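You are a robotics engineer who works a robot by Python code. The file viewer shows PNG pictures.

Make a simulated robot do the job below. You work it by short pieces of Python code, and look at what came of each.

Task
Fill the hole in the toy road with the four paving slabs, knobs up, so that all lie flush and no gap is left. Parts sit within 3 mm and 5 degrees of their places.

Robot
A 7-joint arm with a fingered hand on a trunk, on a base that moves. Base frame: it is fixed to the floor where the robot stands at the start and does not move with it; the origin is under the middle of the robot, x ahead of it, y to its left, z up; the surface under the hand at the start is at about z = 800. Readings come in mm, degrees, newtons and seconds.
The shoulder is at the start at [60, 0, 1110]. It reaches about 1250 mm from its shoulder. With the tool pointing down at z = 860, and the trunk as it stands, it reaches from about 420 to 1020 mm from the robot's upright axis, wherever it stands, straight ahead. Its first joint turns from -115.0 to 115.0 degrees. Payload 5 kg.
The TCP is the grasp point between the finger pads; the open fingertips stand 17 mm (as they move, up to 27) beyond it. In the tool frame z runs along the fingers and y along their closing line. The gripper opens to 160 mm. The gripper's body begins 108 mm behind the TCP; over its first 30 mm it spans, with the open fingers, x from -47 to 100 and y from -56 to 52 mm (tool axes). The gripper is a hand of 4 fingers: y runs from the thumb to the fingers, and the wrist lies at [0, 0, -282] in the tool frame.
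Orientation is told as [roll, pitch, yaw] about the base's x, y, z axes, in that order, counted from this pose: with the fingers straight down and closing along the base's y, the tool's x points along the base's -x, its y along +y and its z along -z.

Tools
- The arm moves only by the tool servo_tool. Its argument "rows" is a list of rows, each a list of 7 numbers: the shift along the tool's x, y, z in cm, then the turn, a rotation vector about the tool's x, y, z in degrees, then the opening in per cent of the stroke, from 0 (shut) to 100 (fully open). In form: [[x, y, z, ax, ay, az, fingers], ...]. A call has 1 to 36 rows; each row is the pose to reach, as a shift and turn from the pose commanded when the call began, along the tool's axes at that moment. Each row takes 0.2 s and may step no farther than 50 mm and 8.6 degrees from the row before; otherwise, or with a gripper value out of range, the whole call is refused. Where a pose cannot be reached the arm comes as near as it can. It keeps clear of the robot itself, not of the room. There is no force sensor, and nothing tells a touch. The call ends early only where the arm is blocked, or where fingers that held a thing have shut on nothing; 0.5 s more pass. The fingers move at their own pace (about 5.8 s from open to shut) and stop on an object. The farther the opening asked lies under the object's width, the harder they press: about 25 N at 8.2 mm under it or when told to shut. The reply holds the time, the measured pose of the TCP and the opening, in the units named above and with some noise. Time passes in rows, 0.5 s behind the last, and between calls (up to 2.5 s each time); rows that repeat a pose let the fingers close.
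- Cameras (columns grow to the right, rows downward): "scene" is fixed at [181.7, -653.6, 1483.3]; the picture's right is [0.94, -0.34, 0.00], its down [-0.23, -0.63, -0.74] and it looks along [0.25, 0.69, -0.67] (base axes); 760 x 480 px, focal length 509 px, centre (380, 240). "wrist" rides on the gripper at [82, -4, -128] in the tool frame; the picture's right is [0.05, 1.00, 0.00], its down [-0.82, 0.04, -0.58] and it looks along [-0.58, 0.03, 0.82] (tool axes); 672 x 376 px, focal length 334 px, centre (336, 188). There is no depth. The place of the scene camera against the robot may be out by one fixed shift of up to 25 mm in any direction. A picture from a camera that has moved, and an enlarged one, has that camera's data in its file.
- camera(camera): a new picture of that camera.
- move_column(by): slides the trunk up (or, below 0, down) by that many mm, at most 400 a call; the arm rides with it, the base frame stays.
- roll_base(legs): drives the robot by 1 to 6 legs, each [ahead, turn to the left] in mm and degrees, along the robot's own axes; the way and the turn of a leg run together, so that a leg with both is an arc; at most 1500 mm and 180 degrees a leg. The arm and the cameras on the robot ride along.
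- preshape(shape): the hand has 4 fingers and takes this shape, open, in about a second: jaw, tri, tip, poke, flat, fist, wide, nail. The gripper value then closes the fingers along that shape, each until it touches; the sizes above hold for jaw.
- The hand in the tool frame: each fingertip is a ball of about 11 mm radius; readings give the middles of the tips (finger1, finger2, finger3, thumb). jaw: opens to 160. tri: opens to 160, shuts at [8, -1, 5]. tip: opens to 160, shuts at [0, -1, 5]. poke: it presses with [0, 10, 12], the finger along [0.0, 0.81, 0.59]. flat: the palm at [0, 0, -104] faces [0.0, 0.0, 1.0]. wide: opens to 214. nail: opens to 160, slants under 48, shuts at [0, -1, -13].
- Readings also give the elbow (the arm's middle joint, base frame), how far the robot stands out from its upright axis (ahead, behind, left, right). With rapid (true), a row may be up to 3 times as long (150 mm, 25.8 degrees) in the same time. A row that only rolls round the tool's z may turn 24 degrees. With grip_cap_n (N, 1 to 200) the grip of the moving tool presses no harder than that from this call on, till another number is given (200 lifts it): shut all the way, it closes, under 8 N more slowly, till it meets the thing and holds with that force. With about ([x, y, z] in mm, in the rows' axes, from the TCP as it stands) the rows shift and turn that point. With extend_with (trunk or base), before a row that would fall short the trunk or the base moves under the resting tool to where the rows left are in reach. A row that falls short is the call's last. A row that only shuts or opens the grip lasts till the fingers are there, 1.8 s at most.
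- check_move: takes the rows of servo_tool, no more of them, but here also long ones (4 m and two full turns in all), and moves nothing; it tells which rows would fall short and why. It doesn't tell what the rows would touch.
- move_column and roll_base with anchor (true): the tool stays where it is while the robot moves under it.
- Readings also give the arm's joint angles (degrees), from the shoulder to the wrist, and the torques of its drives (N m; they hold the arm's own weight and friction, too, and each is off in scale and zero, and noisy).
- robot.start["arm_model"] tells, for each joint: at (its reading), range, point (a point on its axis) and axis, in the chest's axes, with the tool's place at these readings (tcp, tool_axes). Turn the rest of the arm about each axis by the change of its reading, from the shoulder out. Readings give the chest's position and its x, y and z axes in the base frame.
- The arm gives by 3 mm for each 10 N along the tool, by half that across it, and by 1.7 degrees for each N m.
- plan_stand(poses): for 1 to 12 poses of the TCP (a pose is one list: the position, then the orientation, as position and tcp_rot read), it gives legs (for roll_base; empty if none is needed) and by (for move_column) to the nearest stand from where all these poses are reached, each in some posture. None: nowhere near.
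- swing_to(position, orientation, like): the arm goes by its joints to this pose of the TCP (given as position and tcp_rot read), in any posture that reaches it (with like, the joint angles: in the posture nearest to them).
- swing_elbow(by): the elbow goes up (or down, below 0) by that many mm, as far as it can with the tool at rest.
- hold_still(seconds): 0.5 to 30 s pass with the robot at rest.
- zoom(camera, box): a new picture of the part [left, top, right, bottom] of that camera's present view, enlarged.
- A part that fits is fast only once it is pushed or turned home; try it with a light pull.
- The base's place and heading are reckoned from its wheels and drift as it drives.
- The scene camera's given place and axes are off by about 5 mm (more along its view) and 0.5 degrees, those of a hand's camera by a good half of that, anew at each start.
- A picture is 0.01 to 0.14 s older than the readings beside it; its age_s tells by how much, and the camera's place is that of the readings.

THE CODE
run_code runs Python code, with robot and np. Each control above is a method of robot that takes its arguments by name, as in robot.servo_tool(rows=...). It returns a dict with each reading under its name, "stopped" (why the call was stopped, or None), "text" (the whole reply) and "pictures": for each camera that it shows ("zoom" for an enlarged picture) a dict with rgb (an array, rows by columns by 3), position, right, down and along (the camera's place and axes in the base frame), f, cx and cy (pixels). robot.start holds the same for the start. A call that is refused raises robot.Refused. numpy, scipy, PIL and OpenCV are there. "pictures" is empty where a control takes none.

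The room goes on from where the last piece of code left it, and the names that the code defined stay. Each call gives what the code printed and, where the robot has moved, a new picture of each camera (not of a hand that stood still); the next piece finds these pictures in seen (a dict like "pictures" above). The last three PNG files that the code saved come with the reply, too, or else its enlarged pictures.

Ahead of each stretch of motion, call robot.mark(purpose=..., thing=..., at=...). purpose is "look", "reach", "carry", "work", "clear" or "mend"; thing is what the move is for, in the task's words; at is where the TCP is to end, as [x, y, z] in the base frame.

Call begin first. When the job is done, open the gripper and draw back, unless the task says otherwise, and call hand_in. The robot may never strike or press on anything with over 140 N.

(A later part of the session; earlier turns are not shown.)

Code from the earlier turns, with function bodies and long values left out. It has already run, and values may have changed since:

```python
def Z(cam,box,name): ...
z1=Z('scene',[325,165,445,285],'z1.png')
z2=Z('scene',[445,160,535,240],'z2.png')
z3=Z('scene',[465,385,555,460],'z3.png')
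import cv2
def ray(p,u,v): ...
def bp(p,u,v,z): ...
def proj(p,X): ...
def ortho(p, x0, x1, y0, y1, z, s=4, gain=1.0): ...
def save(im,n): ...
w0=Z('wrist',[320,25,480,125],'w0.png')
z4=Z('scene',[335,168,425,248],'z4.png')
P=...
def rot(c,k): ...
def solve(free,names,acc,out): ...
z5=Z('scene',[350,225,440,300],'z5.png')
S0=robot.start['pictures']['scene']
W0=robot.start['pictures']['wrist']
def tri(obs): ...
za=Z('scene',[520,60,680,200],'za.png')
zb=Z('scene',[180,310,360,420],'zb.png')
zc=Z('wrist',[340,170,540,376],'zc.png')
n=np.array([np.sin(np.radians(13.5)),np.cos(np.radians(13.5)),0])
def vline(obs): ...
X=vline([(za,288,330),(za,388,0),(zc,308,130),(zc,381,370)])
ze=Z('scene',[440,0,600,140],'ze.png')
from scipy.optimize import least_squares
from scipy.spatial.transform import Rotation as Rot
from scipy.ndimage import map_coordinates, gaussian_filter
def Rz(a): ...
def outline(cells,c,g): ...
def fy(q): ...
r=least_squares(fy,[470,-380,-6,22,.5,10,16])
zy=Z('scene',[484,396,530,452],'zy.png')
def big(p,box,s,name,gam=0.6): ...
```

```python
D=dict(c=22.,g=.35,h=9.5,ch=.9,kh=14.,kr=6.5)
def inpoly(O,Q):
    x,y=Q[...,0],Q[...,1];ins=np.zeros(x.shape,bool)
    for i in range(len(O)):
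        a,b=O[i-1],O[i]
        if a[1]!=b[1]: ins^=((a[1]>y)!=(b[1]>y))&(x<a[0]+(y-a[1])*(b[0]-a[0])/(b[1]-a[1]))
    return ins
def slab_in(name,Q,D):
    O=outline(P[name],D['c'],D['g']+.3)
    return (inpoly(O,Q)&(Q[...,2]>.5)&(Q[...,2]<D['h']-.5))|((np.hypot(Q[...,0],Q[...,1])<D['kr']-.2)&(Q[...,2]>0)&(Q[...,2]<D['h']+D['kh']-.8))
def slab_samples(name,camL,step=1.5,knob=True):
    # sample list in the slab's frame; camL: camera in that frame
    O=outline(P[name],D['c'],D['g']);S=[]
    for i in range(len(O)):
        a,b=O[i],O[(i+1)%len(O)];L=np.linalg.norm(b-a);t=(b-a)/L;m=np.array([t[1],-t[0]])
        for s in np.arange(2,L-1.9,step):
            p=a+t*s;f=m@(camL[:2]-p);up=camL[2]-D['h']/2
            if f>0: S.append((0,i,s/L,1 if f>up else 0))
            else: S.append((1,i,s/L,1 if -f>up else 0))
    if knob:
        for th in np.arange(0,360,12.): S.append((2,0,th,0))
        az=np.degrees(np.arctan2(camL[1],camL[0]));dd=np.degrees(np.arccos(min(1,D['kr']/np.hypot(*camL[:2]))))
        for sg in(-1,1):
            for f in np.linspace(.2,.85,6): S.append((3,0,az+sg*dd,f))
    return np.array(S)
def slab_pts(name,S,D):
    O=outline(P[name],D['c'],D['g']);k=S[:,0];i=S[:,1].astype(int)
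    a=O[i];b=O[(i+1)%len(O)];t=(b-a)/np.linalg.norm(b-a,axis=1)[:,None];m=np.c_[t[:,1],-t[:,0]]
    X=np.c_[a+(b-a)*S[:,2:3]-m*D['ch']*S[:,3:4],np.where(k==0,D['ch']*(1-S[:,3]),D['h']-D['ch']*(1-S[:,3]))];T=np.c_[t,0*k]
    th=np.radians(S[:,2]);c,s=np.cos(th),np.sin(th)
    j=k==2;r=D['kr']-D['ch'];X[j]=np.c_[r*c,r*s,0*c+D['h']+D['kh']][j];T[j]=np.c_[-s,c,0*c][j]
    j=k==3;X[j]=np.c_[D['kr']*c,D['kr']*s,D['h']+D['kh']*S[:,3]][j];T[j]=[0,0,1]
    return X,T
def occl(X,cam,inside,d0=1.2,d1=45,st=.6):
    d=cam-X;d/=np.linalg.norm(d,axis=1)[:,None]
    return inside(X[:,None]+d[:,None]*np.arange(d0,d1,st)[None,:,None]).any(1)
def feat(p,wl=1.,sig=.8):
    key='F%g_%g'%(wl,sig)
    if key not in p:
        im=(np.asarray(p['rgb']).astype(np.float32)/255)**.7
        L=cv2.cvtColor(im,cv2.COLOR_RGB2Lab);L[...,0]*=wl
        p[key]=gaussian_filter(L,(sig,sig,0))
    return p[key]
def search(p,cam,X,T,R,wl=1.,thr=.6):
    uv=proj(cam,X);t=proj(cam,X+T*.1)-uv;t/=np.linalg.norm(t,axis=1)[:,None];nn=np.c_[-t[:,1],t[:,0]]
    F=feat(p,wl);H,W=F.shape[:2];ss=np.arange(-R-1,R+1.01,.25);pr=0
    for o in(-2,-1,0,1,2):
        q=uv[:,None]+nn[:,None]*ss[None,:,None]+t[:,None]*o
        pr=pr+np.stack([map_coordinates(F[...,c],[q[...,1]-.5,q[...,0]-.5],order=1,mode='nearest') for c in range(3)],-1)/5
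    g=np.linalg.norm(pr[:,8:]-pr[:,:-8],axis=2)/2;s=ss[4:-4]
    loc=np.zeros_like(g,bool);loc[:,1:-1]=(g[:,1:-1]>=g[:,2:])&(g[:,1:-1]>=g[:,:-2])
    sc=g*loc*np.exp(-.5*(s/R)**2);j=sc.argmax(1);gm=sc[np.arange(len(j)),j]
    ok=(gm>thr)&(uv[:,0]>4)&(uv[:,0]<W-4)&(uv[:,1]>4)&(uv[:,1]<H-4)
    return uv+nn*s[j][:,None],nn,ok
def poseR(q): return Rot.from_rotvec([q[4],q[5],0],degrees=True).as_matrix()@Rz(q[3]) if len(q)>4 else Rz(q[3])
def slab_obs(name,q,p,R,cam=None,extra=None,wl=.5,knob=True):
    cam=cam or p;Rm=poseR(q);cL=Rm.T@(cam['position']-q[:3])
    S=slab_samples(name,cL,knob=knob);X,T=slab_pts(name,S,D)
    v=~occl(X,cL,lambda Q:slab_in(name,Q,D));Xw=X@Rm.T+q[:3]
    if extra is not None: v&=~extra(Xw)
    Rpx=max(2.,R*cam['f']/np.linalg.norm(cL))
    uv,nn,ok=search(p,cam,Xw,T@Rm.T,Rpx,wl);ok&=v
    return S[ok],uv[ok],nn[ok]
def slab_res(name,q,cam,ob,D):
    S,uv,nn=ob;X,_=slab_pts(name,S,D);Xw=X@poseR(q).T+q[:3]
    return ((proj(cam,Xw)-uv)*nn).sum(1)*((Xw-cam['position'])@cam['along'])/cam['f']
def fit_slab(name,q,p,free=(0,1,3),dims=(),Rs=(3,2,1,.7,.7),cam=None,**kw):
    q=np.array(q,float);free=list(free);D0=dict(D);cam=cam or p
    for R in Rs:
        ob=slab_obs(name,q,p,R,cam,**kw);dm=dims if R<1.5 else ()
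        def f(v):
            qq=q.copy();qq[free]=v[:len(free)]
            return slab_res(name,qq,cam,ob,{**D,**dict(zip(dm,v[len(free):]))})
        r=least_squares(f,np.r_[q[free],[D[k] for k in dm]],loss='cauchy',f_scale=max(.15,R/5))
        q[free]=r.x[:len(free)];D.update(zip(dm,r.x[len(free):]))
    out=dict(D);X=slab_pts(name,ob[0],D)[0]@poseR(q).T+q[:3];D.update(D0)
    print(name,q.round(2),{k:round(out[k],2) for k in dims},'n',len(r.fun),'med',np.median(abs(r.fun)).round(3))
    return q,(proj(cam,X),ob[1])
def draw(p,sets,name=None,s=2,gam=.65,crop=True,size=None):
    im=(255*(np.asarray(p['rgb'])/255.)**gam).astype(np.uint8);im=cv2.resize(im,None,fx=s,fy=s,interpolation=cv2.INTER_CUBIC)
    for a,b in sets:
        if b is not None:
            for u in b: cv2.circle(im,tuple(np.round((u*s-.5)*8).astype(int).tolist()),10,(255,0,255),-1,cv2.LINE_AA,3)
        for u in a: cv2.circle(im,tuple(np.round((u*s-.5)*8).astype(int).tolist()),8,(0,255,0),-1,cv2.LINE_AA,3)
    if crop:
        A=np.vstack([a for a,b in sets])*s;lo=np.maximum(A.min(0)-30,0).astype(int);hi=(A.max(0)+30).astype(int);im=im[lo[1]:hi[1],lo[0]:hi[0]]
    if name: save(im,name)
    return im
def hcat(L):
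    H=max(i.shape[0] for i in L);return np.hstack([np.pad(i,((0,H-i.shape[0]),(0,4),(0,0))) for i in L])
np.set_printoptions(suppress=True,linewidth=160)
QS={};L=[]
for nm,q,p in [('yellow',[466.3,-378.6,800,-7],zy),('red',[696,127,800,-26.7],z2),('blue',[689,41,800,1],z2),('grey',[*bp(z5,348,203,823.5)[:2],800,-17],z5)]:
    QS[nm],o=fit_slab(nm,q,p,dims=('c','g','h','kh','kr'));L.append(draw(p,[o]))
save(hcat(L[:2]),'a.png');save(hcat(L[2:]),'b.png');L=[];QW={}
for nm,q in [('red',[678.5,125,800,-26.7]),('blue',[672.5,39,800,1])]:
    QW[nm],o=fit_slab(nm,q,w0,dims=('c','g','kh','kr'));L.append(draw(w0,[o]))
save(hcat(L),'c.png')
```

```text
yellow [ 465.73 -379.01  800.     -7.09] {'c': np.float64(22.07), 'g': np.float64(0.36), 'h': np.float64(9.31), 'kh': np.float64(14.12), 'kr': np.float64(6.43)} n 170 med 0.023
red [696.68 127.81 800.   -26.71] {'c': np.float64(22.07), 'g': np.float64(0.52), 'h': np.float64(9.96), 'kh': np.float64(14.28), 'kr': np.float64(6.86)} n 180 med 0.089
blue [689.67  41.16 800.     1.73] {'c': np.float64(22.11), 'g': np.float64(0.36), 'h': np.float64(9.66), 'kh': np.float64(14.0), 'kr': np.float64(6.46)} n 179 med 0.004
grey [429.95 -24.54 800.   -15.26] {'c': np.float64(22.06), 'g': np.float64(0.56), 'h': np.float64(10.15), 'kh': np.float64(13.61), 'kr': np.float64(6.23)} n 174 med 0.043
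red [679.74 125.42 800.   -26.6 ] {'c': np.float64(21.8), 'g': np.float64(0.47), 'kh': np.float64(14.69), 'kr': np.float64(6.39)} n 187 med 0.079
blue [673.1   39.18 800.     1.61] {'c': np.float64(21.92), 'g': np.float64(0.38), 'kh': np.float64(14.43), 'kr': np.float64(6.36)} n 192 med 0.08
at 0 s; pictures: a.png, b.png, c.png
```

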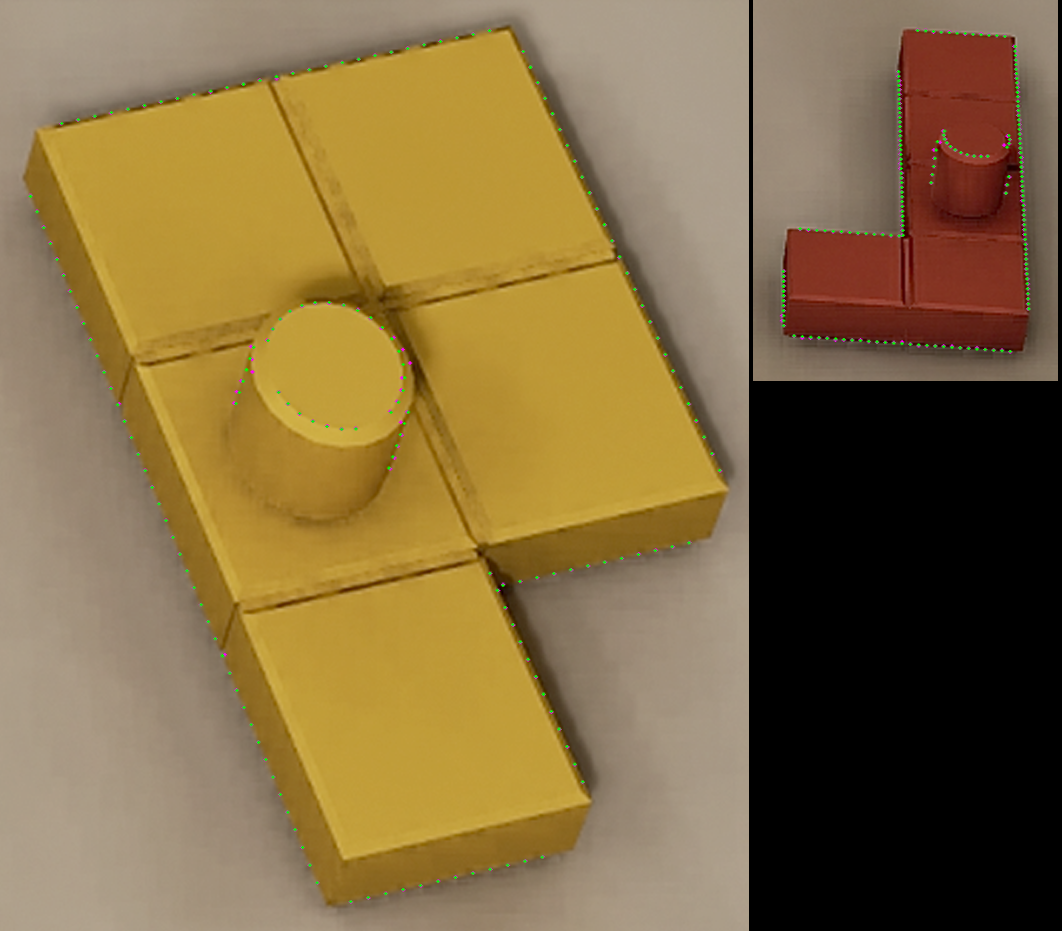

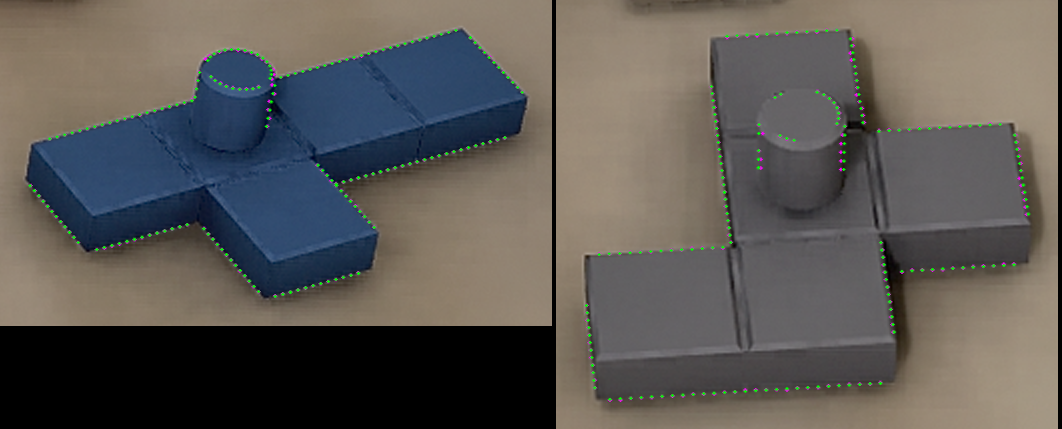

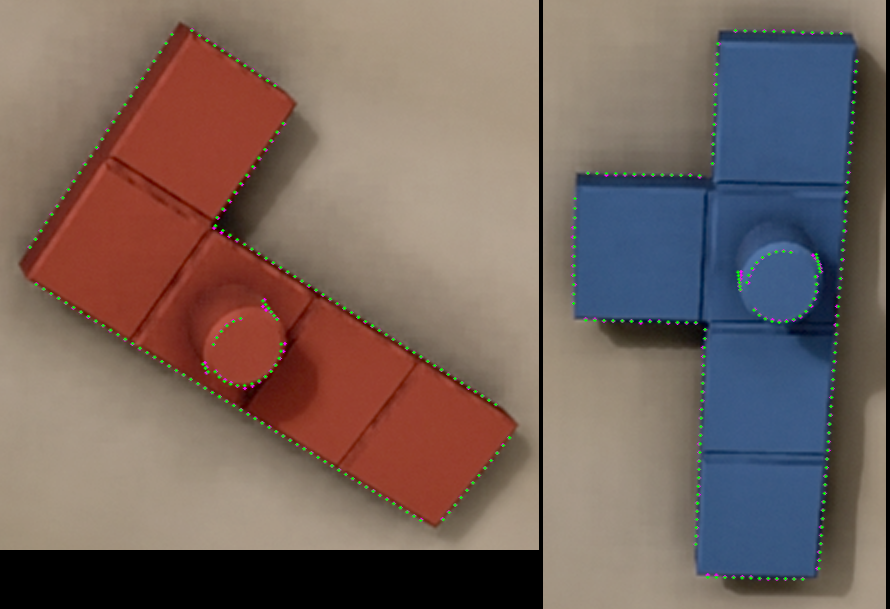

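```python
D.update(c=22.,g=.5,h=10.,ch=1.,kh=14.,kr=6.5)
RD=dict(ix=33.4,iy=77.3,ox=55.6,oy=99.7,dx=44.5,dy=39.85,dw=1.75,dl=10.,px=10.2,dep=10.,dz=0.)
def rect(cx,cy,a,b): return np.array([[cx-a,cy-b],[cx+a,cy-b],[cx+a,cy+b],[cx-a,cy+b]])
def road_segs(R):
    L=[(rect(0,0,R['ix'],R['iy']),0),(rect(0,0,R['ix'],R['iy']),-R['dep']),(rect(0,0,R['ox'],R['oy']),0),(rect(0,22,R['px'],R['px']),0),(rect(0,22,R['px'],R['px']),-R['dep'])]
    L+=[(rect(s*R['dx'],j*R['dy'],R['dw'],R['dl']),R['dz']) for s in(-1,1) for j in range(-2,3)]
    return np.array([[[*O[i],z],[*O[(i+1)%4],z]] for O,z in L for i in range(4)])
def road_in(Q):
    x,y,z=abs(Q[...,0]),Q[...,1],Q[...,2];e=.1
    return (z<-e)&(((x<RD['ox']-e)&(abs(y)<RD['oy']-e)&((x>RD['ix']+e)|(abs(y)>RD['iy']+e)))|((x<RD['px']-e)&(abs(y-22)<RD['px']-e)))
def road_samples(cL,step=1.5):
    S=[]
    for i,(a,b) in enumerate(road_segs(RD)):
        L=np.linalg.norm(b-a);t=(b-a)/L;f=np.array([t[1],-t[0],0])@(cL-a);k=i//4
        if (k in(0,4) and f<0) or (k in(1,2,3) and f>0): continue
        for s in (np.arange(1.5,L-1.4,step*(2 if k==2 else 1)) if L>5 else [L*.4,L*.5,L*.6]): S.append((i,s/L))
    return np.array(S)
def road_pts(S,R):
    G=road_segs(R)[S[:,0].astype(int)];d=G[:,1]-G[:,0]
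    return G[:,0]+d*S[:,1:2],d/np.linalg.norm(d,axis=1)[:,None]
def road_obs(q,p,R,cam=None,extra=None):
    cam=cam or p;Rm=poseR(q);cL=Rm.T@(cam['position']-q[:3]);S=road_samples(cL);X,T=road_pts(S,RD)
    v=~occl(X,cL,road_in,.5,25);Xw=X@Rm.T+q[:3];v&=((Xw-cam['position'])@cam['along'])>20
    if extra is not None: v&=~extra(Xw)
    uv,nn,ok=search(p,cam,Xw,T@Rm.T,max(2.,R*cam['f']/np.linalg.norm(cL)),1.,1.2);ok&=v
    return S[ok],uv[ok],nn[ok]
def road_res(q,cam,ob,R):
    S,uv,nn=ob;Xw=road_pts(S,R)[0]@poseR(q).T+q[:3]
    return ((proj(cam,Xw)-uv)*nn).sum(1)*((Xw-cam['position'])@cam['along'])/cam['f']
def fit_road(q,p,free=(0,1,3),dims=(),Rs=(1.6,1,.7,.7),cam=None,**kw):
    q=np.array(q,float);free=list(free);R0=dict(RD);cam=cam or p
    for R in Rs:
        ob=road_obs(q,p,R,cam,**kw);dm=dims if R<1.5 else ()
        def f(v):
            qq=q.copy();qq[free]=v[:len(free)]
            return road_res(qq,cam,ob,{**RD,**dict(zip(dm,v[len(free):]))})
        r=least_squares(f,np.r_[q[free],[RD[k] for k in dm]],loss='cauchy',f_scale=max(.15,R/5))
        q[free]=r.x[:len(free)];RD.update(zip(dm,r.x[len(free):]))
    out=dict(RD);X=road_pts(ob[0],RD)[0]@poseR(q).T+q[:3];RD.update(R0)
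    print('road',q.round(2),{k:round(float(out[k]),2) for k in dims},'n',len(r.fun),'med',np.median(abs(r.fun)).round(3))
    return q,(proj(cam,X),ob[1])
QS['road'],o=fit_road([462.6,144.5,814,-13.4],z4,dims=('ix','iy','ox','oy','dx','dy','dw','dl','px','dep'))
draw(z4,[o],'a.png')
# motion helper
R0=np.diag([-1.,1,-1])
def toolR(rpy): return Rot.from_euler('xyz',rpy,degrees=True).as_matrix()@R0
cmd=dict(p=np.array([637.3,11.2,1092.]),R=toolR([0,0,0.05]),o=100.)
def mkrows(poses):
    return [[*(cmd['R'].T@(np.array(p)-cmd['p'])/10),*Rot.from_matrix(cmd['R'].T@R).as_rotvec(degrees=True),float(o)] for p,R,o in poses]
LOG=[]
def run(poses,**kw):
    global last
    rows=np.round(mkrows(poses),4).tolist();last=robot.servo_tool(rows=rows,**kw)
    cmd.update(p=np.array(poses[-1][0],float),R=poses[-1][1],o=poses[-1][2]);LOG.append((dict(cmd),last))
    print('cmd',cmd['p'].round(2),Rot.from_matrix(cmd['R']@R0).as_euler('xyz',degrees=True).round(2))
    print({k:last[k] for k in('stopped','clock','position','tcp_rot','grip_width','fingertips','joint angles','joint torques','elbow')})
    return last
def ease(N,a=.3):
    t=(np.arange(N*20)+.5)/(N*20);v=np.sin(np.pi/2*np.minimum(1,np.minimum(t,1-t)/a))**2;s=np.cumsum(v);return (s/s[-1])[19::20]
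def bez(C,s):
    C=np.array(C,float);u=np.linspace(0,1,400);from math import comb;k=len(C)-1
    B=sum(comb(k,i)*(u**i*(1-u)**(k-i))[:,None]*C[i] for i in range(k+1));l=np.r_[0,np.cumsum(np.linalg.norm(np.diff(B,axis=0),axis=1))]
    return np.stack([np.interp(s*l[-1],l,B[:,j]) for j in range(3)],1)
```

```text
road [462.73 144.78 814.   -13.56] {'ix': 33.3, 'iy': 77.33, 'ox': 56.08, 'oy': 99.75, 'dx': 44.5, 'dy': 40.0, 'dw': 1.63, 'dl': 10.24, 'px': 10.53, 'dep': 10.11} n 735 med 0.003
at 0 s; pictures: a.png
```

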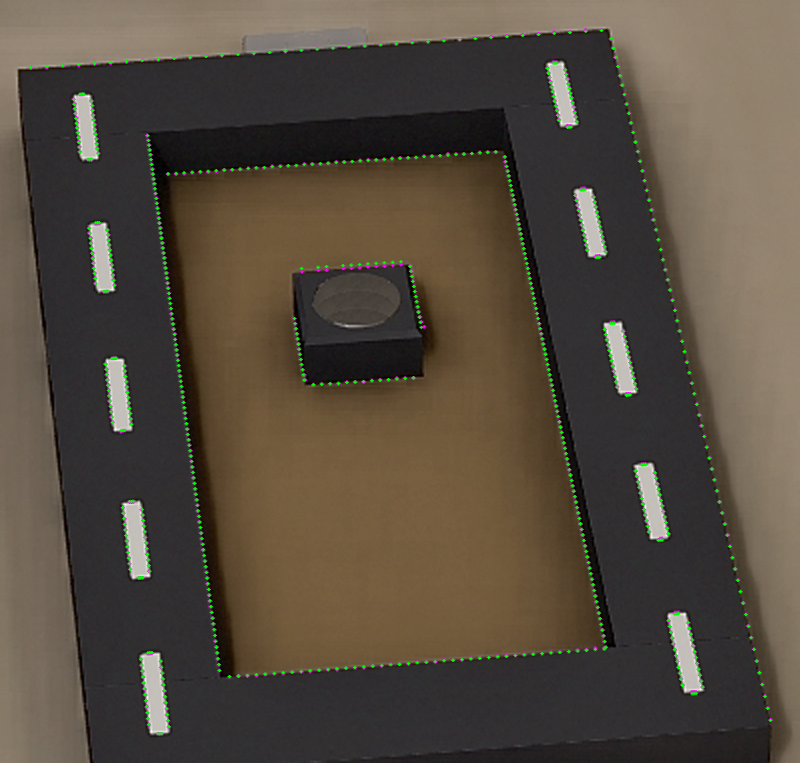

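```python
RD.update(ix=33.4,iy=77.4,ox=55.8,oy=99.7,dx=44.5,dy=40.,dw=1.6,dl=10.1,px=10.5,dep=10.)
robot.mark(purpose='reach',thing='blue paving slab',at=[673,39,827])
r=robot.preshape(shape='tip');print(r['fingertips'],r['position'],r['tcp_rot'])
N=20;s=ease(N);pts=bez([cmd['p'],[673,39,1000],[673,39,872]],s)
run([(pts[i],toolR([0,0,0.05]),max(21,100-79*(i+1)/10)) for i in range(N)]);
```

```text
[[29.8, 123.7, -14.1], [0.1, 89.7, 7.9], [-29.9, 124.3, -13.8], [0.0, -92.3, 3.8]] [637.0, 11.3, 1091.7] [0.1, 0.0, 0.1]
cmd [673.  39. 872.] [0.   0.   0.05]
{'stopped': None, 'clock': 6.0, 'position': [673.7, 40.0, 872.4], 'tcp_rot': [0.0, 0.0, 0.1], 'grip_width': 35.6, 'fingertips': [[29.1, 123.5, -14.9], [0.4, 27.1, 6.2], [-30.3, 124.1, -15.3], [-0.5, -30.0, 3.8]], 'joint angles': [11.3, 34.8, 18.9, 110.8, -17.8, 37.2, -71.3], 'joint torques': [-1.28, -34.14, 6.1, -9.79, 0.02, 0.01, 0.27], 'elbow': [374.1, -49.5, 1496.3]}
at 6 s; pictures: scene, wrist
```

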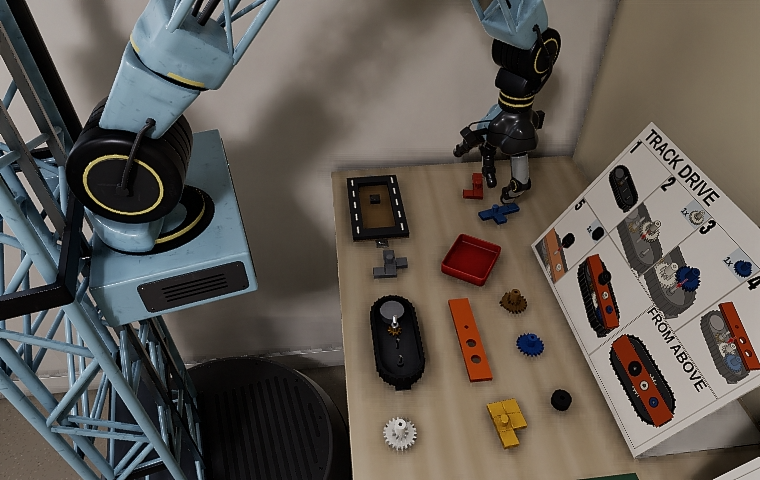

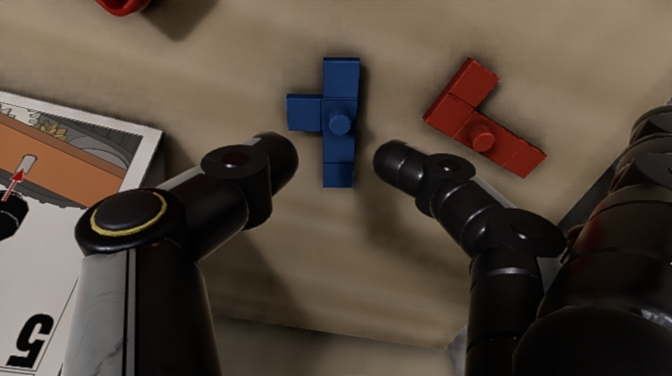

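```python
def ZZ(cam,box):
    r=robot.zoom(camera=cam,box=[int(round(b)) for b in box]);p=r['pictures']['zoom'];p['rd']={k:v for k,v in r.items() if k not in('pictures',)};p['cmd']=dict(cmd);return p
w1=ZZ('wrist',[240,40,560,220]);print(w1['rd'],w1['position'],seen['wrist']['position'],w1['along'])
w1b=ZZ('wrist',[230,110,450,234])
q,o1=fit_slab('blue',QW['blue'],w1,free=(0,1,2,3));qb1=q
q,o2=fit_slab('red',QW['red'],w1,free=(0,1,2,3));qr1=q
draw(w1,[o1,o2],'a.png',crop=False)
for nm in('blue','red'): fit_slab(nm,QW[nm],w0,free=(0,1,2,3))
def balls(p,rd,idx=(1,3),cam=None):
    cam=cam or p;R=toolR(rd['tcp_rot']);out=[]
    for i in idx:
        C=R@np.array(rd['fingertips'][i])+rd['position'];d=C-cam['position'];d/=np.linalg.norm(d);a=np.cross(d,[0,0,1]);a/=np.linalg.norm(a);b=np.cross(d,a)
        th=np.linspace(0,6.283,50);out.append((proj(cam,C+11*(np.cos(th)[:,None]*a+np.sin(th)[:,None]*b)),None))
    return out
draw(w1b,balls(w1b,last),'b.png',crop=False)
s1=ZZ('scene',[440,140,567,230]);draw(s1,balls(s1,last,(0,1,2,3),{**s1,'position':s1['position']-[16.7,2.2,0]}),'c.png',crop=False);
```

```text
{'stopped': None, 'text': '2.09 times; it has an f, cx and cy of its own', '2.09 times; it has an f, cx and cy of its own': ''} [ 592.8   35.4 1001.5] [ 592.8   35.4 1001.5] [ 0.5776  0.0308 -0.8157]
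blue [674.75  42.32 800.52   1.64] {} n 192 med 0.073
red [682.36 129.61 797.84 -26.57] {} n 195 med 0.087
blue [673.07  39.18 799.93   1.58] {} n 190 med 0.084
red [680.83 126.5  796.08 -26.58] {} n 187 med 0.08
at 6 s; pictures: a.png, b.png, c.png
```

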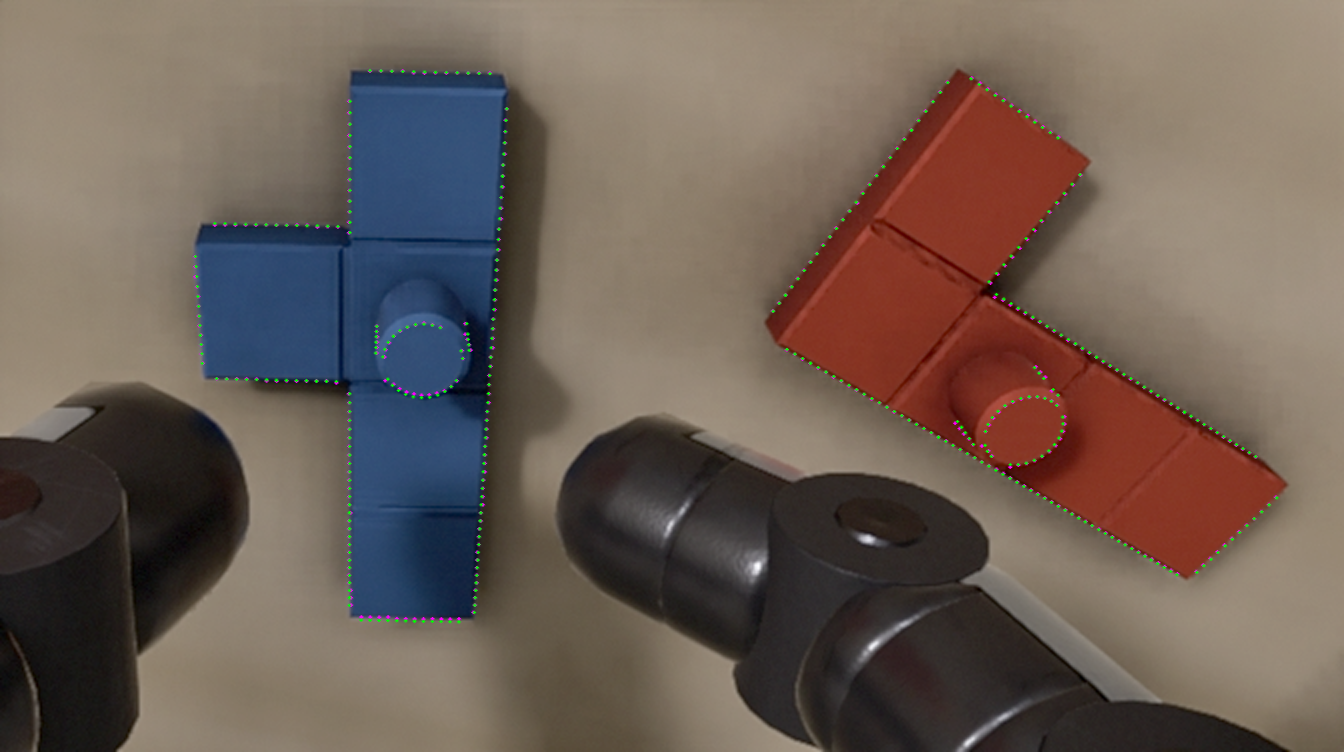

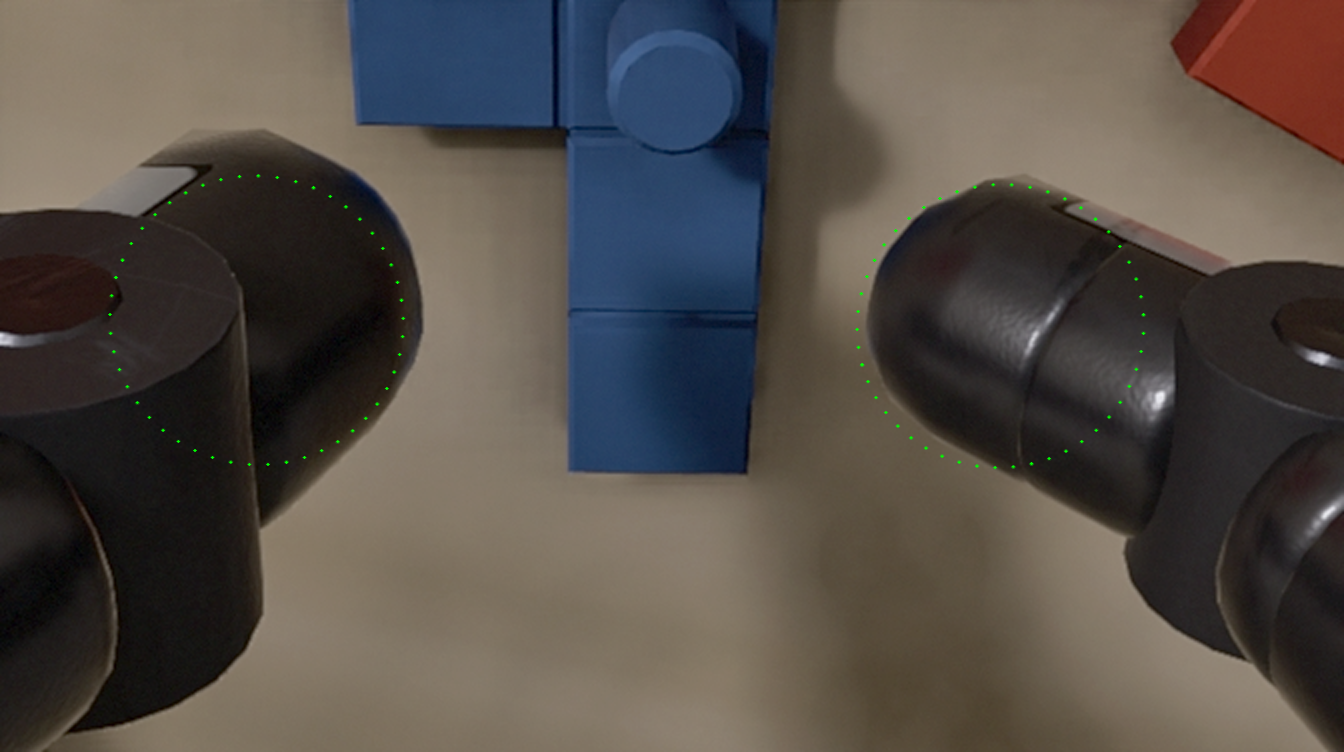

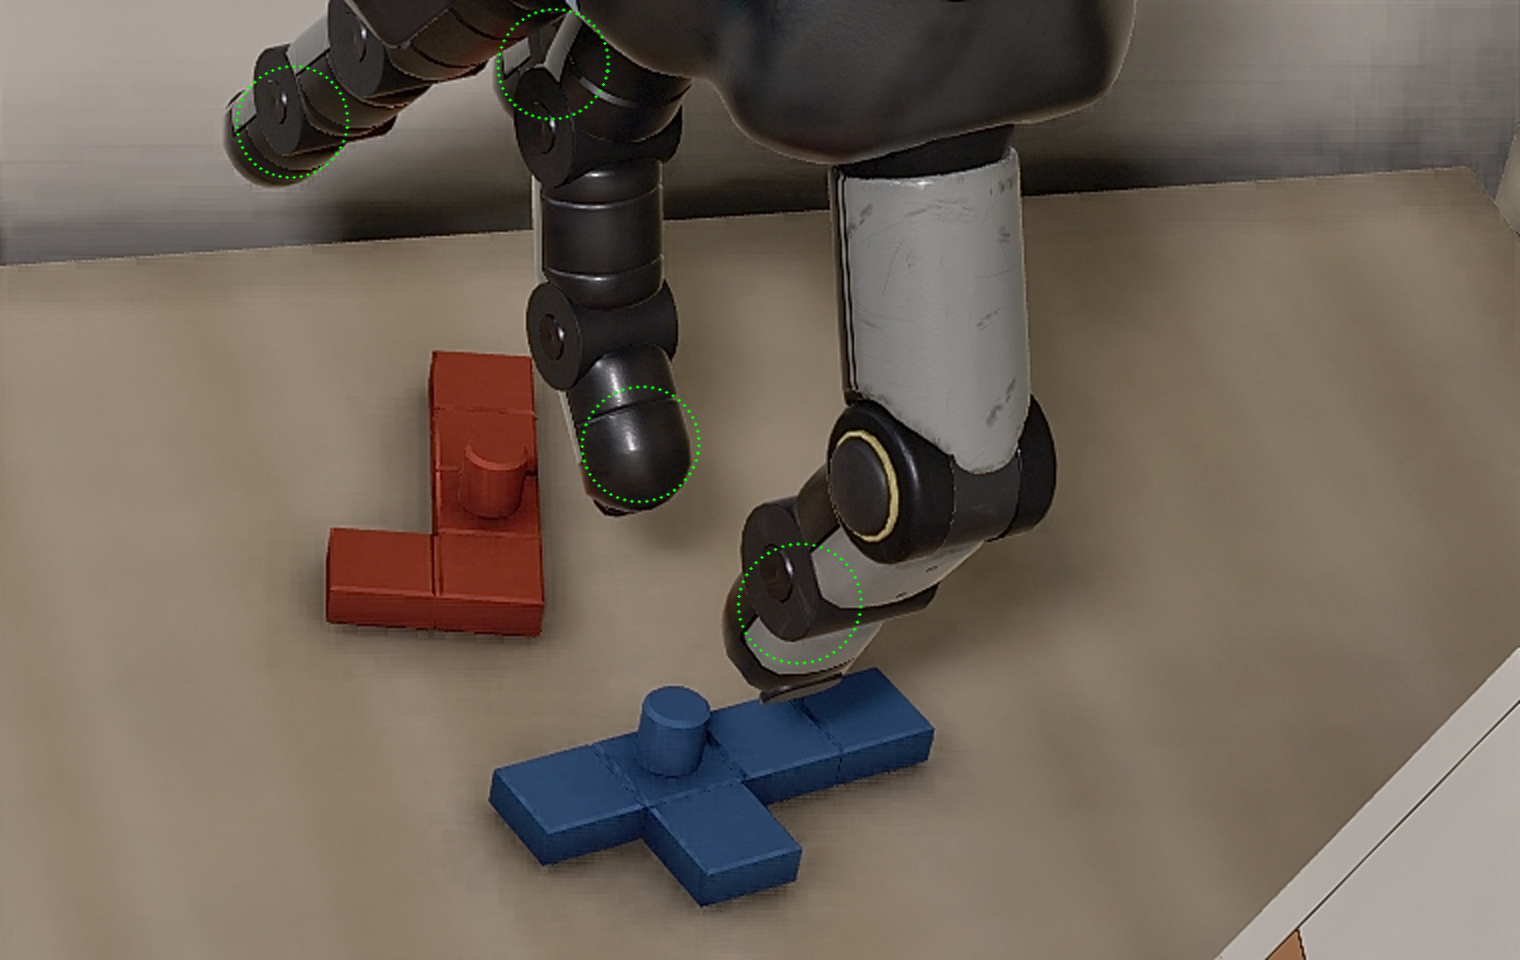

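```python
RDS=robot.start
def rdT(rd): return np.array(rd['position'],float),toolR(rd['tcp_rot'])
def camM(p):
    M=np.stack([p['right'],p['down'],p['along']],1);u,_,vt=np.linalg.svd(M);return u@vt
for p,rd in[(W0,RDS),(w1,last)]:
    t,R=rdT(rd);print(R.T@(p['position']-t),(R.T@camM(p)).round(4).tolist())
def corr(p,d):
    M=camM(p);M2=M@Rot.from_rotvec(d[3:6],degrees=True).as_matrix()
    return dict(position=p['position']+M@d[:3],right=M2[:,0],down=M2[:,1],along=M2[:,2],f=p['f'],cx=p['cx'],cy=p['cy'])
def arc(p,c,r,a0,a1,R=3):
    th=np.radians(np.linspace(a0,a1,16));nn=np.c_[np.cos(th),np.sin(th)];F=feat(p,1.)[...,0];ss=np.arange(r-R,r+R,.1)
    q=np.array(c)+nn[:,None]*ss[None,:,None];pr=map_coordinates(F,[q[...,1]-.5,q[...,0]-.5],order=3)
    j=(pr[:,10:]-pr[:,:-10]).argmax(1)+5;return np.array(c)+nn*ss[j][:,None]
rd1=last
B=[('w',w1b,rd1,[0,-30.3,4],13,arc(w1b,(127,152),84,-60,25,6)),('w',w1b,rd1,[0,28,6],11,arc(w1b,(505,158),71,120,235,6)),
('w',W0,RDS,[0,-93,4],13,arc(W0,(133,157),31,-70,10,4)),('w',W0,RDS,[30,90.5,6.5],11,arc(W0,(551,110),28,160,260,4)),('w',W0,RDS,[0,90.5,6.5],11,arc(W0,(524,169),24,170,260,4)),('w',W0,RDS,[-30,90.5,6.5],11,arc(W0,(502,217),21,170,260,4)),
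('s',ze,RDS,[30,90.5,6.5],11,arc(ze,(197,271),20,20,170)),('s',ze,RDS,[0,90.5,6.5],11,arc(ze,(249,262),20,20,170)),('s',ze,RDS,[-30,90.5,6.5],11,arc(ze,(300,253),20,20,170)),
('s',s1,rd1,[0,28,6],11,arc(s1,(318,226),28,-10,70)),('s',s1,rd1,[0,-30.3,4],13,arc(s1,(396,314),34,160,210)),('s',s1,rd1,[30,124,-14.5],11,arc(s1,(139,65),28,60,190))]
L=[]
for p in(w1b,W0,ze,s1): L.append(draw(p,[(b[5],None) for b in B if b[1] is p]))
save(hcat(L[:2]),'a.png');save(hcat(L[2:]),'b.png')
def ball_res(cam,C,r,uv):
    d=cam['along']+np.outer((uv[:,0]-cam['cx'])/cam['f'],cam['right'])+np.outer((uv[:,1]-cam['cy'])/cam['f'],cam['down']);d/=np.linalg.norm(d,axis=1)[:,None]
    return np.linalg.norm(np.cross(C-cam['position'],d),axis=1)-r
OB=[]
for k,p,nm,q in[('w',w0,'blue',QW['blue']),('w',w0,'red',QW['red']),('w',w1,'blue',qb1),('w',w1,'red',qr1),('s',z2,'blue',QS['blue']),('s',z2,'red',QS['red']),('s',zy,'yellow',QS['yellow']),('s',z5,'grey',QS['grey'])]:
    q,_=fit_slab(nm,q,p,free=(0,1,2,3));OB.append((k,p,nm,slab_obs(nm,q,p,.7)))
NM=['blue','red','grey','yellow']
def und(p,uv,k1):
    x=(uv-[p['cx'],p['cy']])/p['f'];return x*(1+k1*(x**2).sum(1))[:,None]*p['f']+[p['cx'],p['cy']]
def f(v,usek):
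    d=dict(w=v[:6],s=v[6:12]);z=v[12];K=dict(w=v[13]*usek,s=v[14]*usek);Q={nm:np.r_[v[15+3*i:17+3*i],z,v[17+3*i]] for i,nm in enumerate(NM)};r=[]
    for k,p,nm,ob in OB: r.append(np.clip(slab_res(nm,Q[nm],corr(p,d[k]),(ob[0],und(p,ob[1],K[k]),ob[2]),D),-30,30)/1.5)
    for k,p,rd,c,rr,uv in B:
        t,R=rdT(rd);r.append(ball_res(corr(p,d[k]),R@np.array(c)+t,rr,und(p,uv,K[k]))/1.5)
    r+=[v[:6]/[2,2,3,.3,.3,.3],v[6:12]/[15,15,15,.5,.5,.5],v[13:15]/.1];return r
v0=np.r_[np.zeros(6),-15,3,-5,0,0,0,800,0,0,np.concatenate([QS[nm][[0,1,3]]-[16,0,0] for nm in NM])]
for uk in(0,1):
    r=least_squares(lambda v:np.concatenate(f(v,uk)),v0);print(r.cost,r.x.round(3));print(np.sqrt(np.diag(np.linalg.inv(r.jac.T@r.jac))).round(2));print([round(float(np.sqrt((a**2).mean())*1.5),2) for a in f(r.x,uk)])
```

```text
[  79.8075579    -4.26071609 -128.7       ] [[0.0502, -0.816, -0.5758], [0.9987, 0.0407, 0.0294], [-0.0006, -0.5766, 0.817]]
[  80.90790529   -4.45879593 -129.1       ] [[0.0506, -0.8147, -0.5777], [0.9987, 0.0409, 0.0298], [-0.0007, -0.5785, 0.8157]]
blue [673.07  39.18 799.93   1.58] {} n 190 med 0.084
red [680.83 126.5  796.08 -26.58] {} n 187 med 0.08
blue [674.75  42.31 800.52   1.65] {} n 192 med 0.079
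red [682.36 129.61 797.84 -26.57] {} n 195 med 0.087
blue [686.32  36.59 804.27   1.77] {} n 179 med 0.021
red [695.03 125.33 802.12 -26.73] {} n 182 med 0.091
yellow [ 464.43 -380.27  802.7    -7.06] {} n 168 med 0.022
grey [429.21 -26.45 802.13 -15.3 ] {} n 172 med 0.105
17.562047095970122 [  -2.212   -0.99     0.601   -0.478    0.673    0.345   -7.689    3.139    2.721    0.067   -0.241   -0.007  799.66     0.       0.     675.936   42.796
    1.798  682.895  129.587  -26.56   418.083  -22.674  -15.135  454.319 -375.972   -6.884]
[0.27 0.28 0.51 0.04 0.08 0.14 2.83 2.73 1.63 0.14 0.15 0.13 0.51 0.1  0.1  0.4  0.26 0.25 0.41 0.33 0.23 0.63 1.04 0.47 1.5  1.22 0.51]
[0.13, 0.13, 0.14, 0.17, 0.12, 0.15, 0.1, 0.17, 0.43, 0.4, 0.54, 0.22, 0.26, 0.39, 0.21, 0.21, 0.37, 0.53, 0.32, 0.26, 1.98, 0.47, 0.0]
17.49446233358764 [  -2.202   -1.017    0.746   -0.484    0.67     0.346   -7.506    2.952    2.183    0.057   -0.253   -0.006  799.671    0.003   -0.004  675.947   42.79
    1.795  682.888  129.591  -26.548  418.064  -22.692  -15.13   454.365 -375.927   -6.881]
[0.27 0.29 0.72 0.05 0.08 0.14 2.89 2.92 2.82 0.15 0.15 0.13 0.53 0.01 0.02 0.4  0.27 0.25 0.42 0.34 0.24 0.66 1.08 0.47 1.52 1.26 0.51]
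[0.13, 0.12, 0.14, 0.17, 0.12, 0.15, 0.11, 0.17, 0.42, 0.41, 0.54, 0.21, 0.26, 0.38, 0.21, 0.21, 0.35, 0.52, 0.33, 0.27, 1.98, 0.47, 0.05]
at 6 s; pictures: a.png, b.png
```

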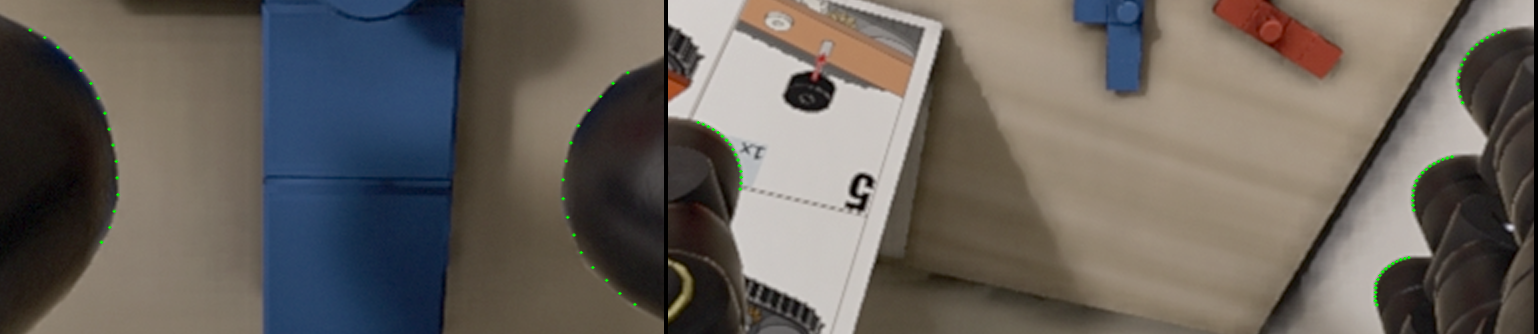

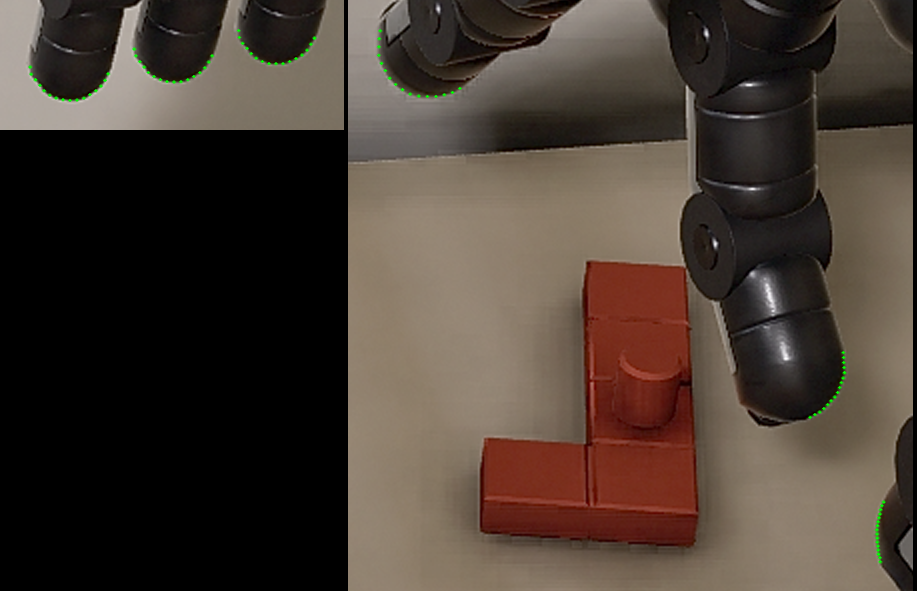

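```python
B=[b for i,b in enumerate(B) if i!=10]
r=least_squares(lambda v:np.concatenate(f(v,0)),v0);print(r.x.round(2));CW=r.x[:6].copy();CS=r.x[6:12].copy()
Q={nm:np.r_[r.x[15+3*i:17+3*i],r.x[12],r.x[17+3*i]] for i,nm in enumerate(NM)}
N=6;s=ease(N,.4);pts=bez([cmd['p'],[675.2,41.8,855],[675.2,41.8,827.5]],s)
run([(pts[i],toolR([0,0,0.05]),15) for i in range(N)])
w2=ZZ('wrist',[215,70,465,210]);q,o=fit_slab('blue',Q['blue'],w2,free=(0,1,2,3),cam=corr(w2,CW));draw(w2,[o],'a.png',crop=False)
s2=ZZ('scene',[440,165,567,245]);draw(s2,[],'b.png',crop=False);
```

```text
[  -2.24   -0.94    0.7    -0.49    0.69    0.31   -6.84    3.49    2.3     0.07   -0.28   -0.06  799.6    -0.      0.    676.09   42.8     1.84  682.97
  129.6   -26.52  418.22  -23.07  -15.06  454.87 -376.39   -6.82]
cmd [675.2  41.8 827.5] [0.   0.   0.05]
{'stopped': None, 'clock': 7.5, 'position': [676.4, 40.8, 828.2], 'tcp_rot': [0.0, 0.0, 0.1], 'grip_width': 23.1, 'fingertips': [[30.0, 125.4, -15.7], [0.2, 22.4, 5.8], [-29.7, 125.2, -14.8], [-0.3, -23.5, 3.8]], 'joint angles': [9.6, 38.8, 17.1, 110.7, -19.6, 33.4, -69.6], 'joint torques': [-1.79, -33.78, 5.27, -8.45, -0.1, -0.2, 0.32], 'elbow': [402.3, -46.0, 1470.0]}
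blue [676.26  42.74 798.65   1.85] {} n 146 med 0.078
at 8 s; pictures: scene, wrist, a.png, b.png
```

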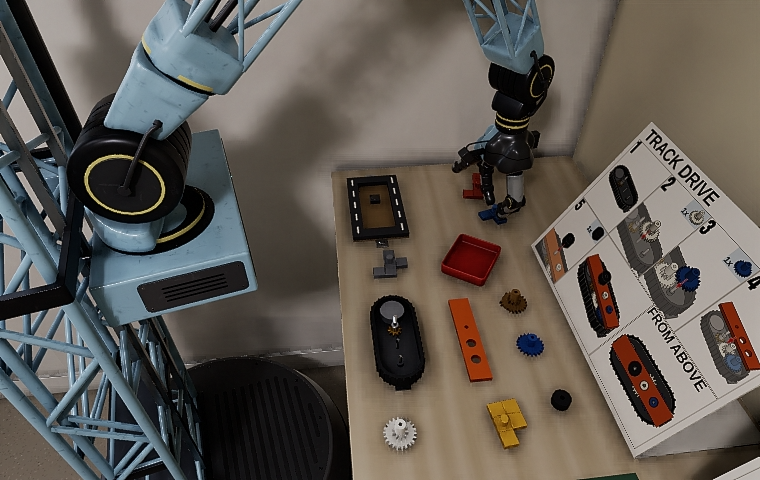

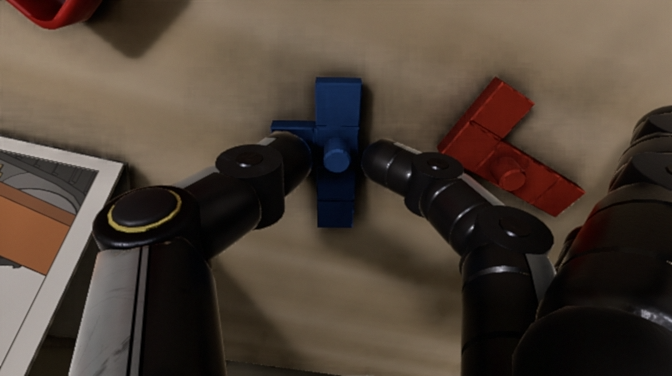

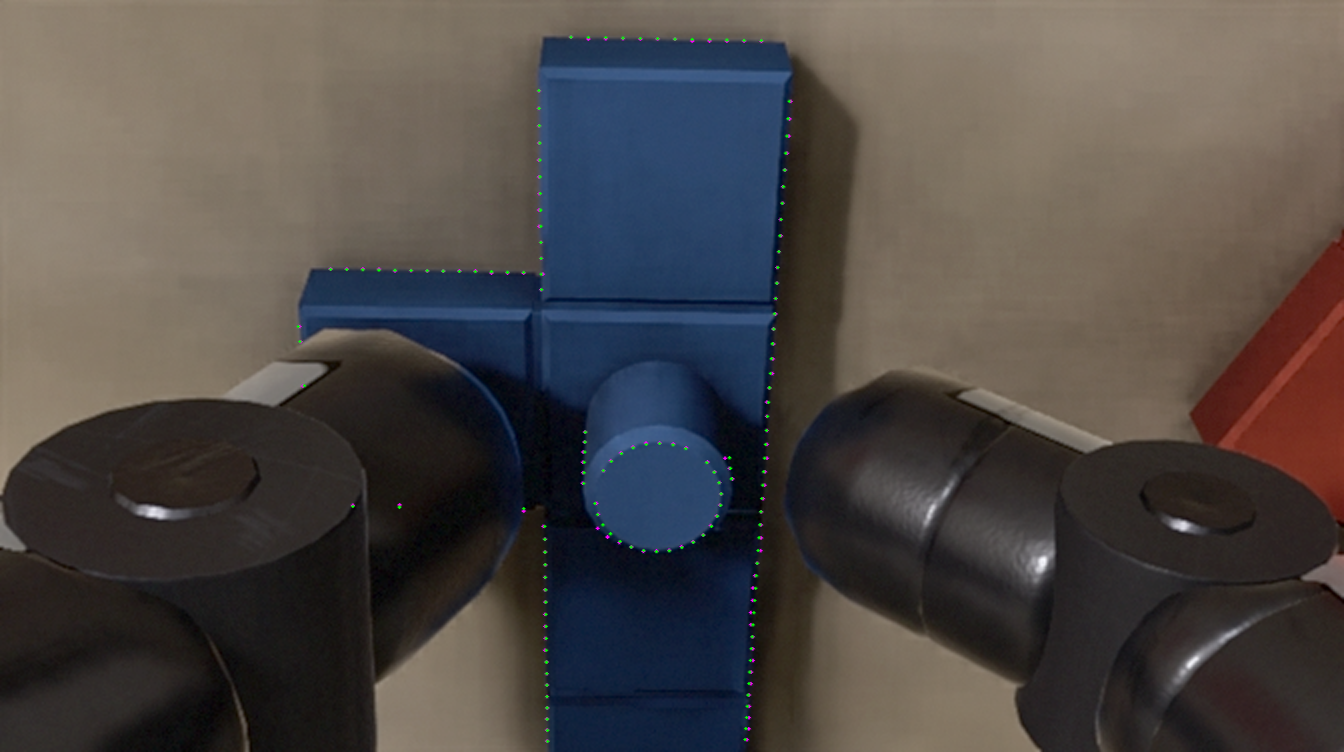

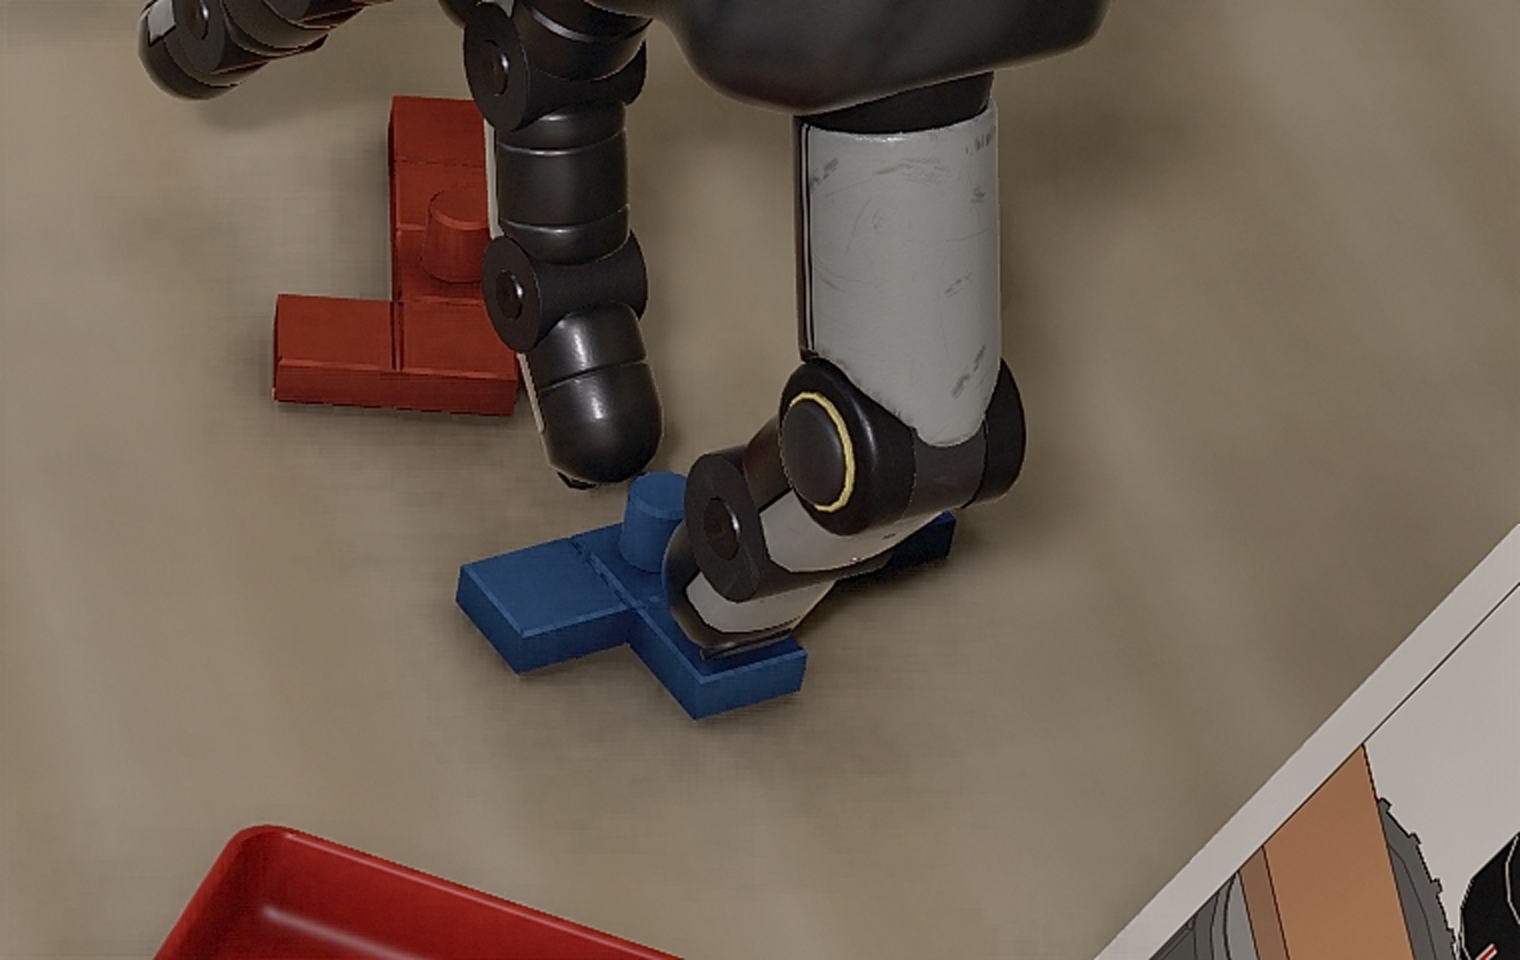

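```python
print(w2['position'],w2['along'])
def cdir(cam,uv,r,C0):
    rr=least_squares(lambda C:np.r_[ball_res(cam,C,r,uv),.05*(C-C0)],C0);return rr.x
def toL(q,X): return (X-q[:3])@poseR(q)
cw=corr(w2,CW);cs=corr(s2,CS)
qw,_=fit_slab('blue',Q['blue'],w2,free=(0,1,2,3),cam=cw,dims=('g',));qs,_=fit_slab('blue',Q['blue'],s2,cam=cs)
a1=arc(w2,(456,249),62,120,235,6);a2=arc(s2,(303,212),28,-10,70);a3=arc(w2,(187,240),74,-55,30,6)
C0=np.array([675.5,64,822]);Cw=cdir(cw,a1,11,C0);Cs=cdir(cs,a2,11,C0)
A=np.zeros((3,3));b=np.zeros(3)
for q,c,C in[(qw,cw,Cw),(qs,cs,Cs)]:
    o=toL(q,c['position']);d=toL(q,C)-o;d/=np.linalg.norm(d);M=np.eye(3)-np.outer(d,d);A+=M;b+=M@o;print(toL(q,C))
X=np.linalg.solve(A,b);print('finger ball in slab frame',X,'world-axes',poseR(qw)@X)
print('thumb',cdir(cw,a3,13,np.array([675.5,18,824]))-qw[:3],Cw-qw[:3])
```

```text
[595.2  38.2 956.9] [ 0.5772  0.03   -0.8161]
blue [676.62  42.78 797.98   1.9 ] {'g': np.float64(0.4)} n 145 med 0.055
blue [676.15  42.71 799.6    1.58] {} n 127 med 0.086
[ 2.04189732 22.90877246 19.35565481]
[-0.88565716 22.07127661 22.38060878]
finger ball in slab frame [-0.21066184 22.38670853 22.22621994] world-axes [-0.95357184 22.36738245 22.22621994]
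thumb [ -1.3780183  -25.15717835  26.65285867] [ 1.28041869 22.96392232 19.35565481]
at 8 s; pictures: none, as the robot has not moved
```

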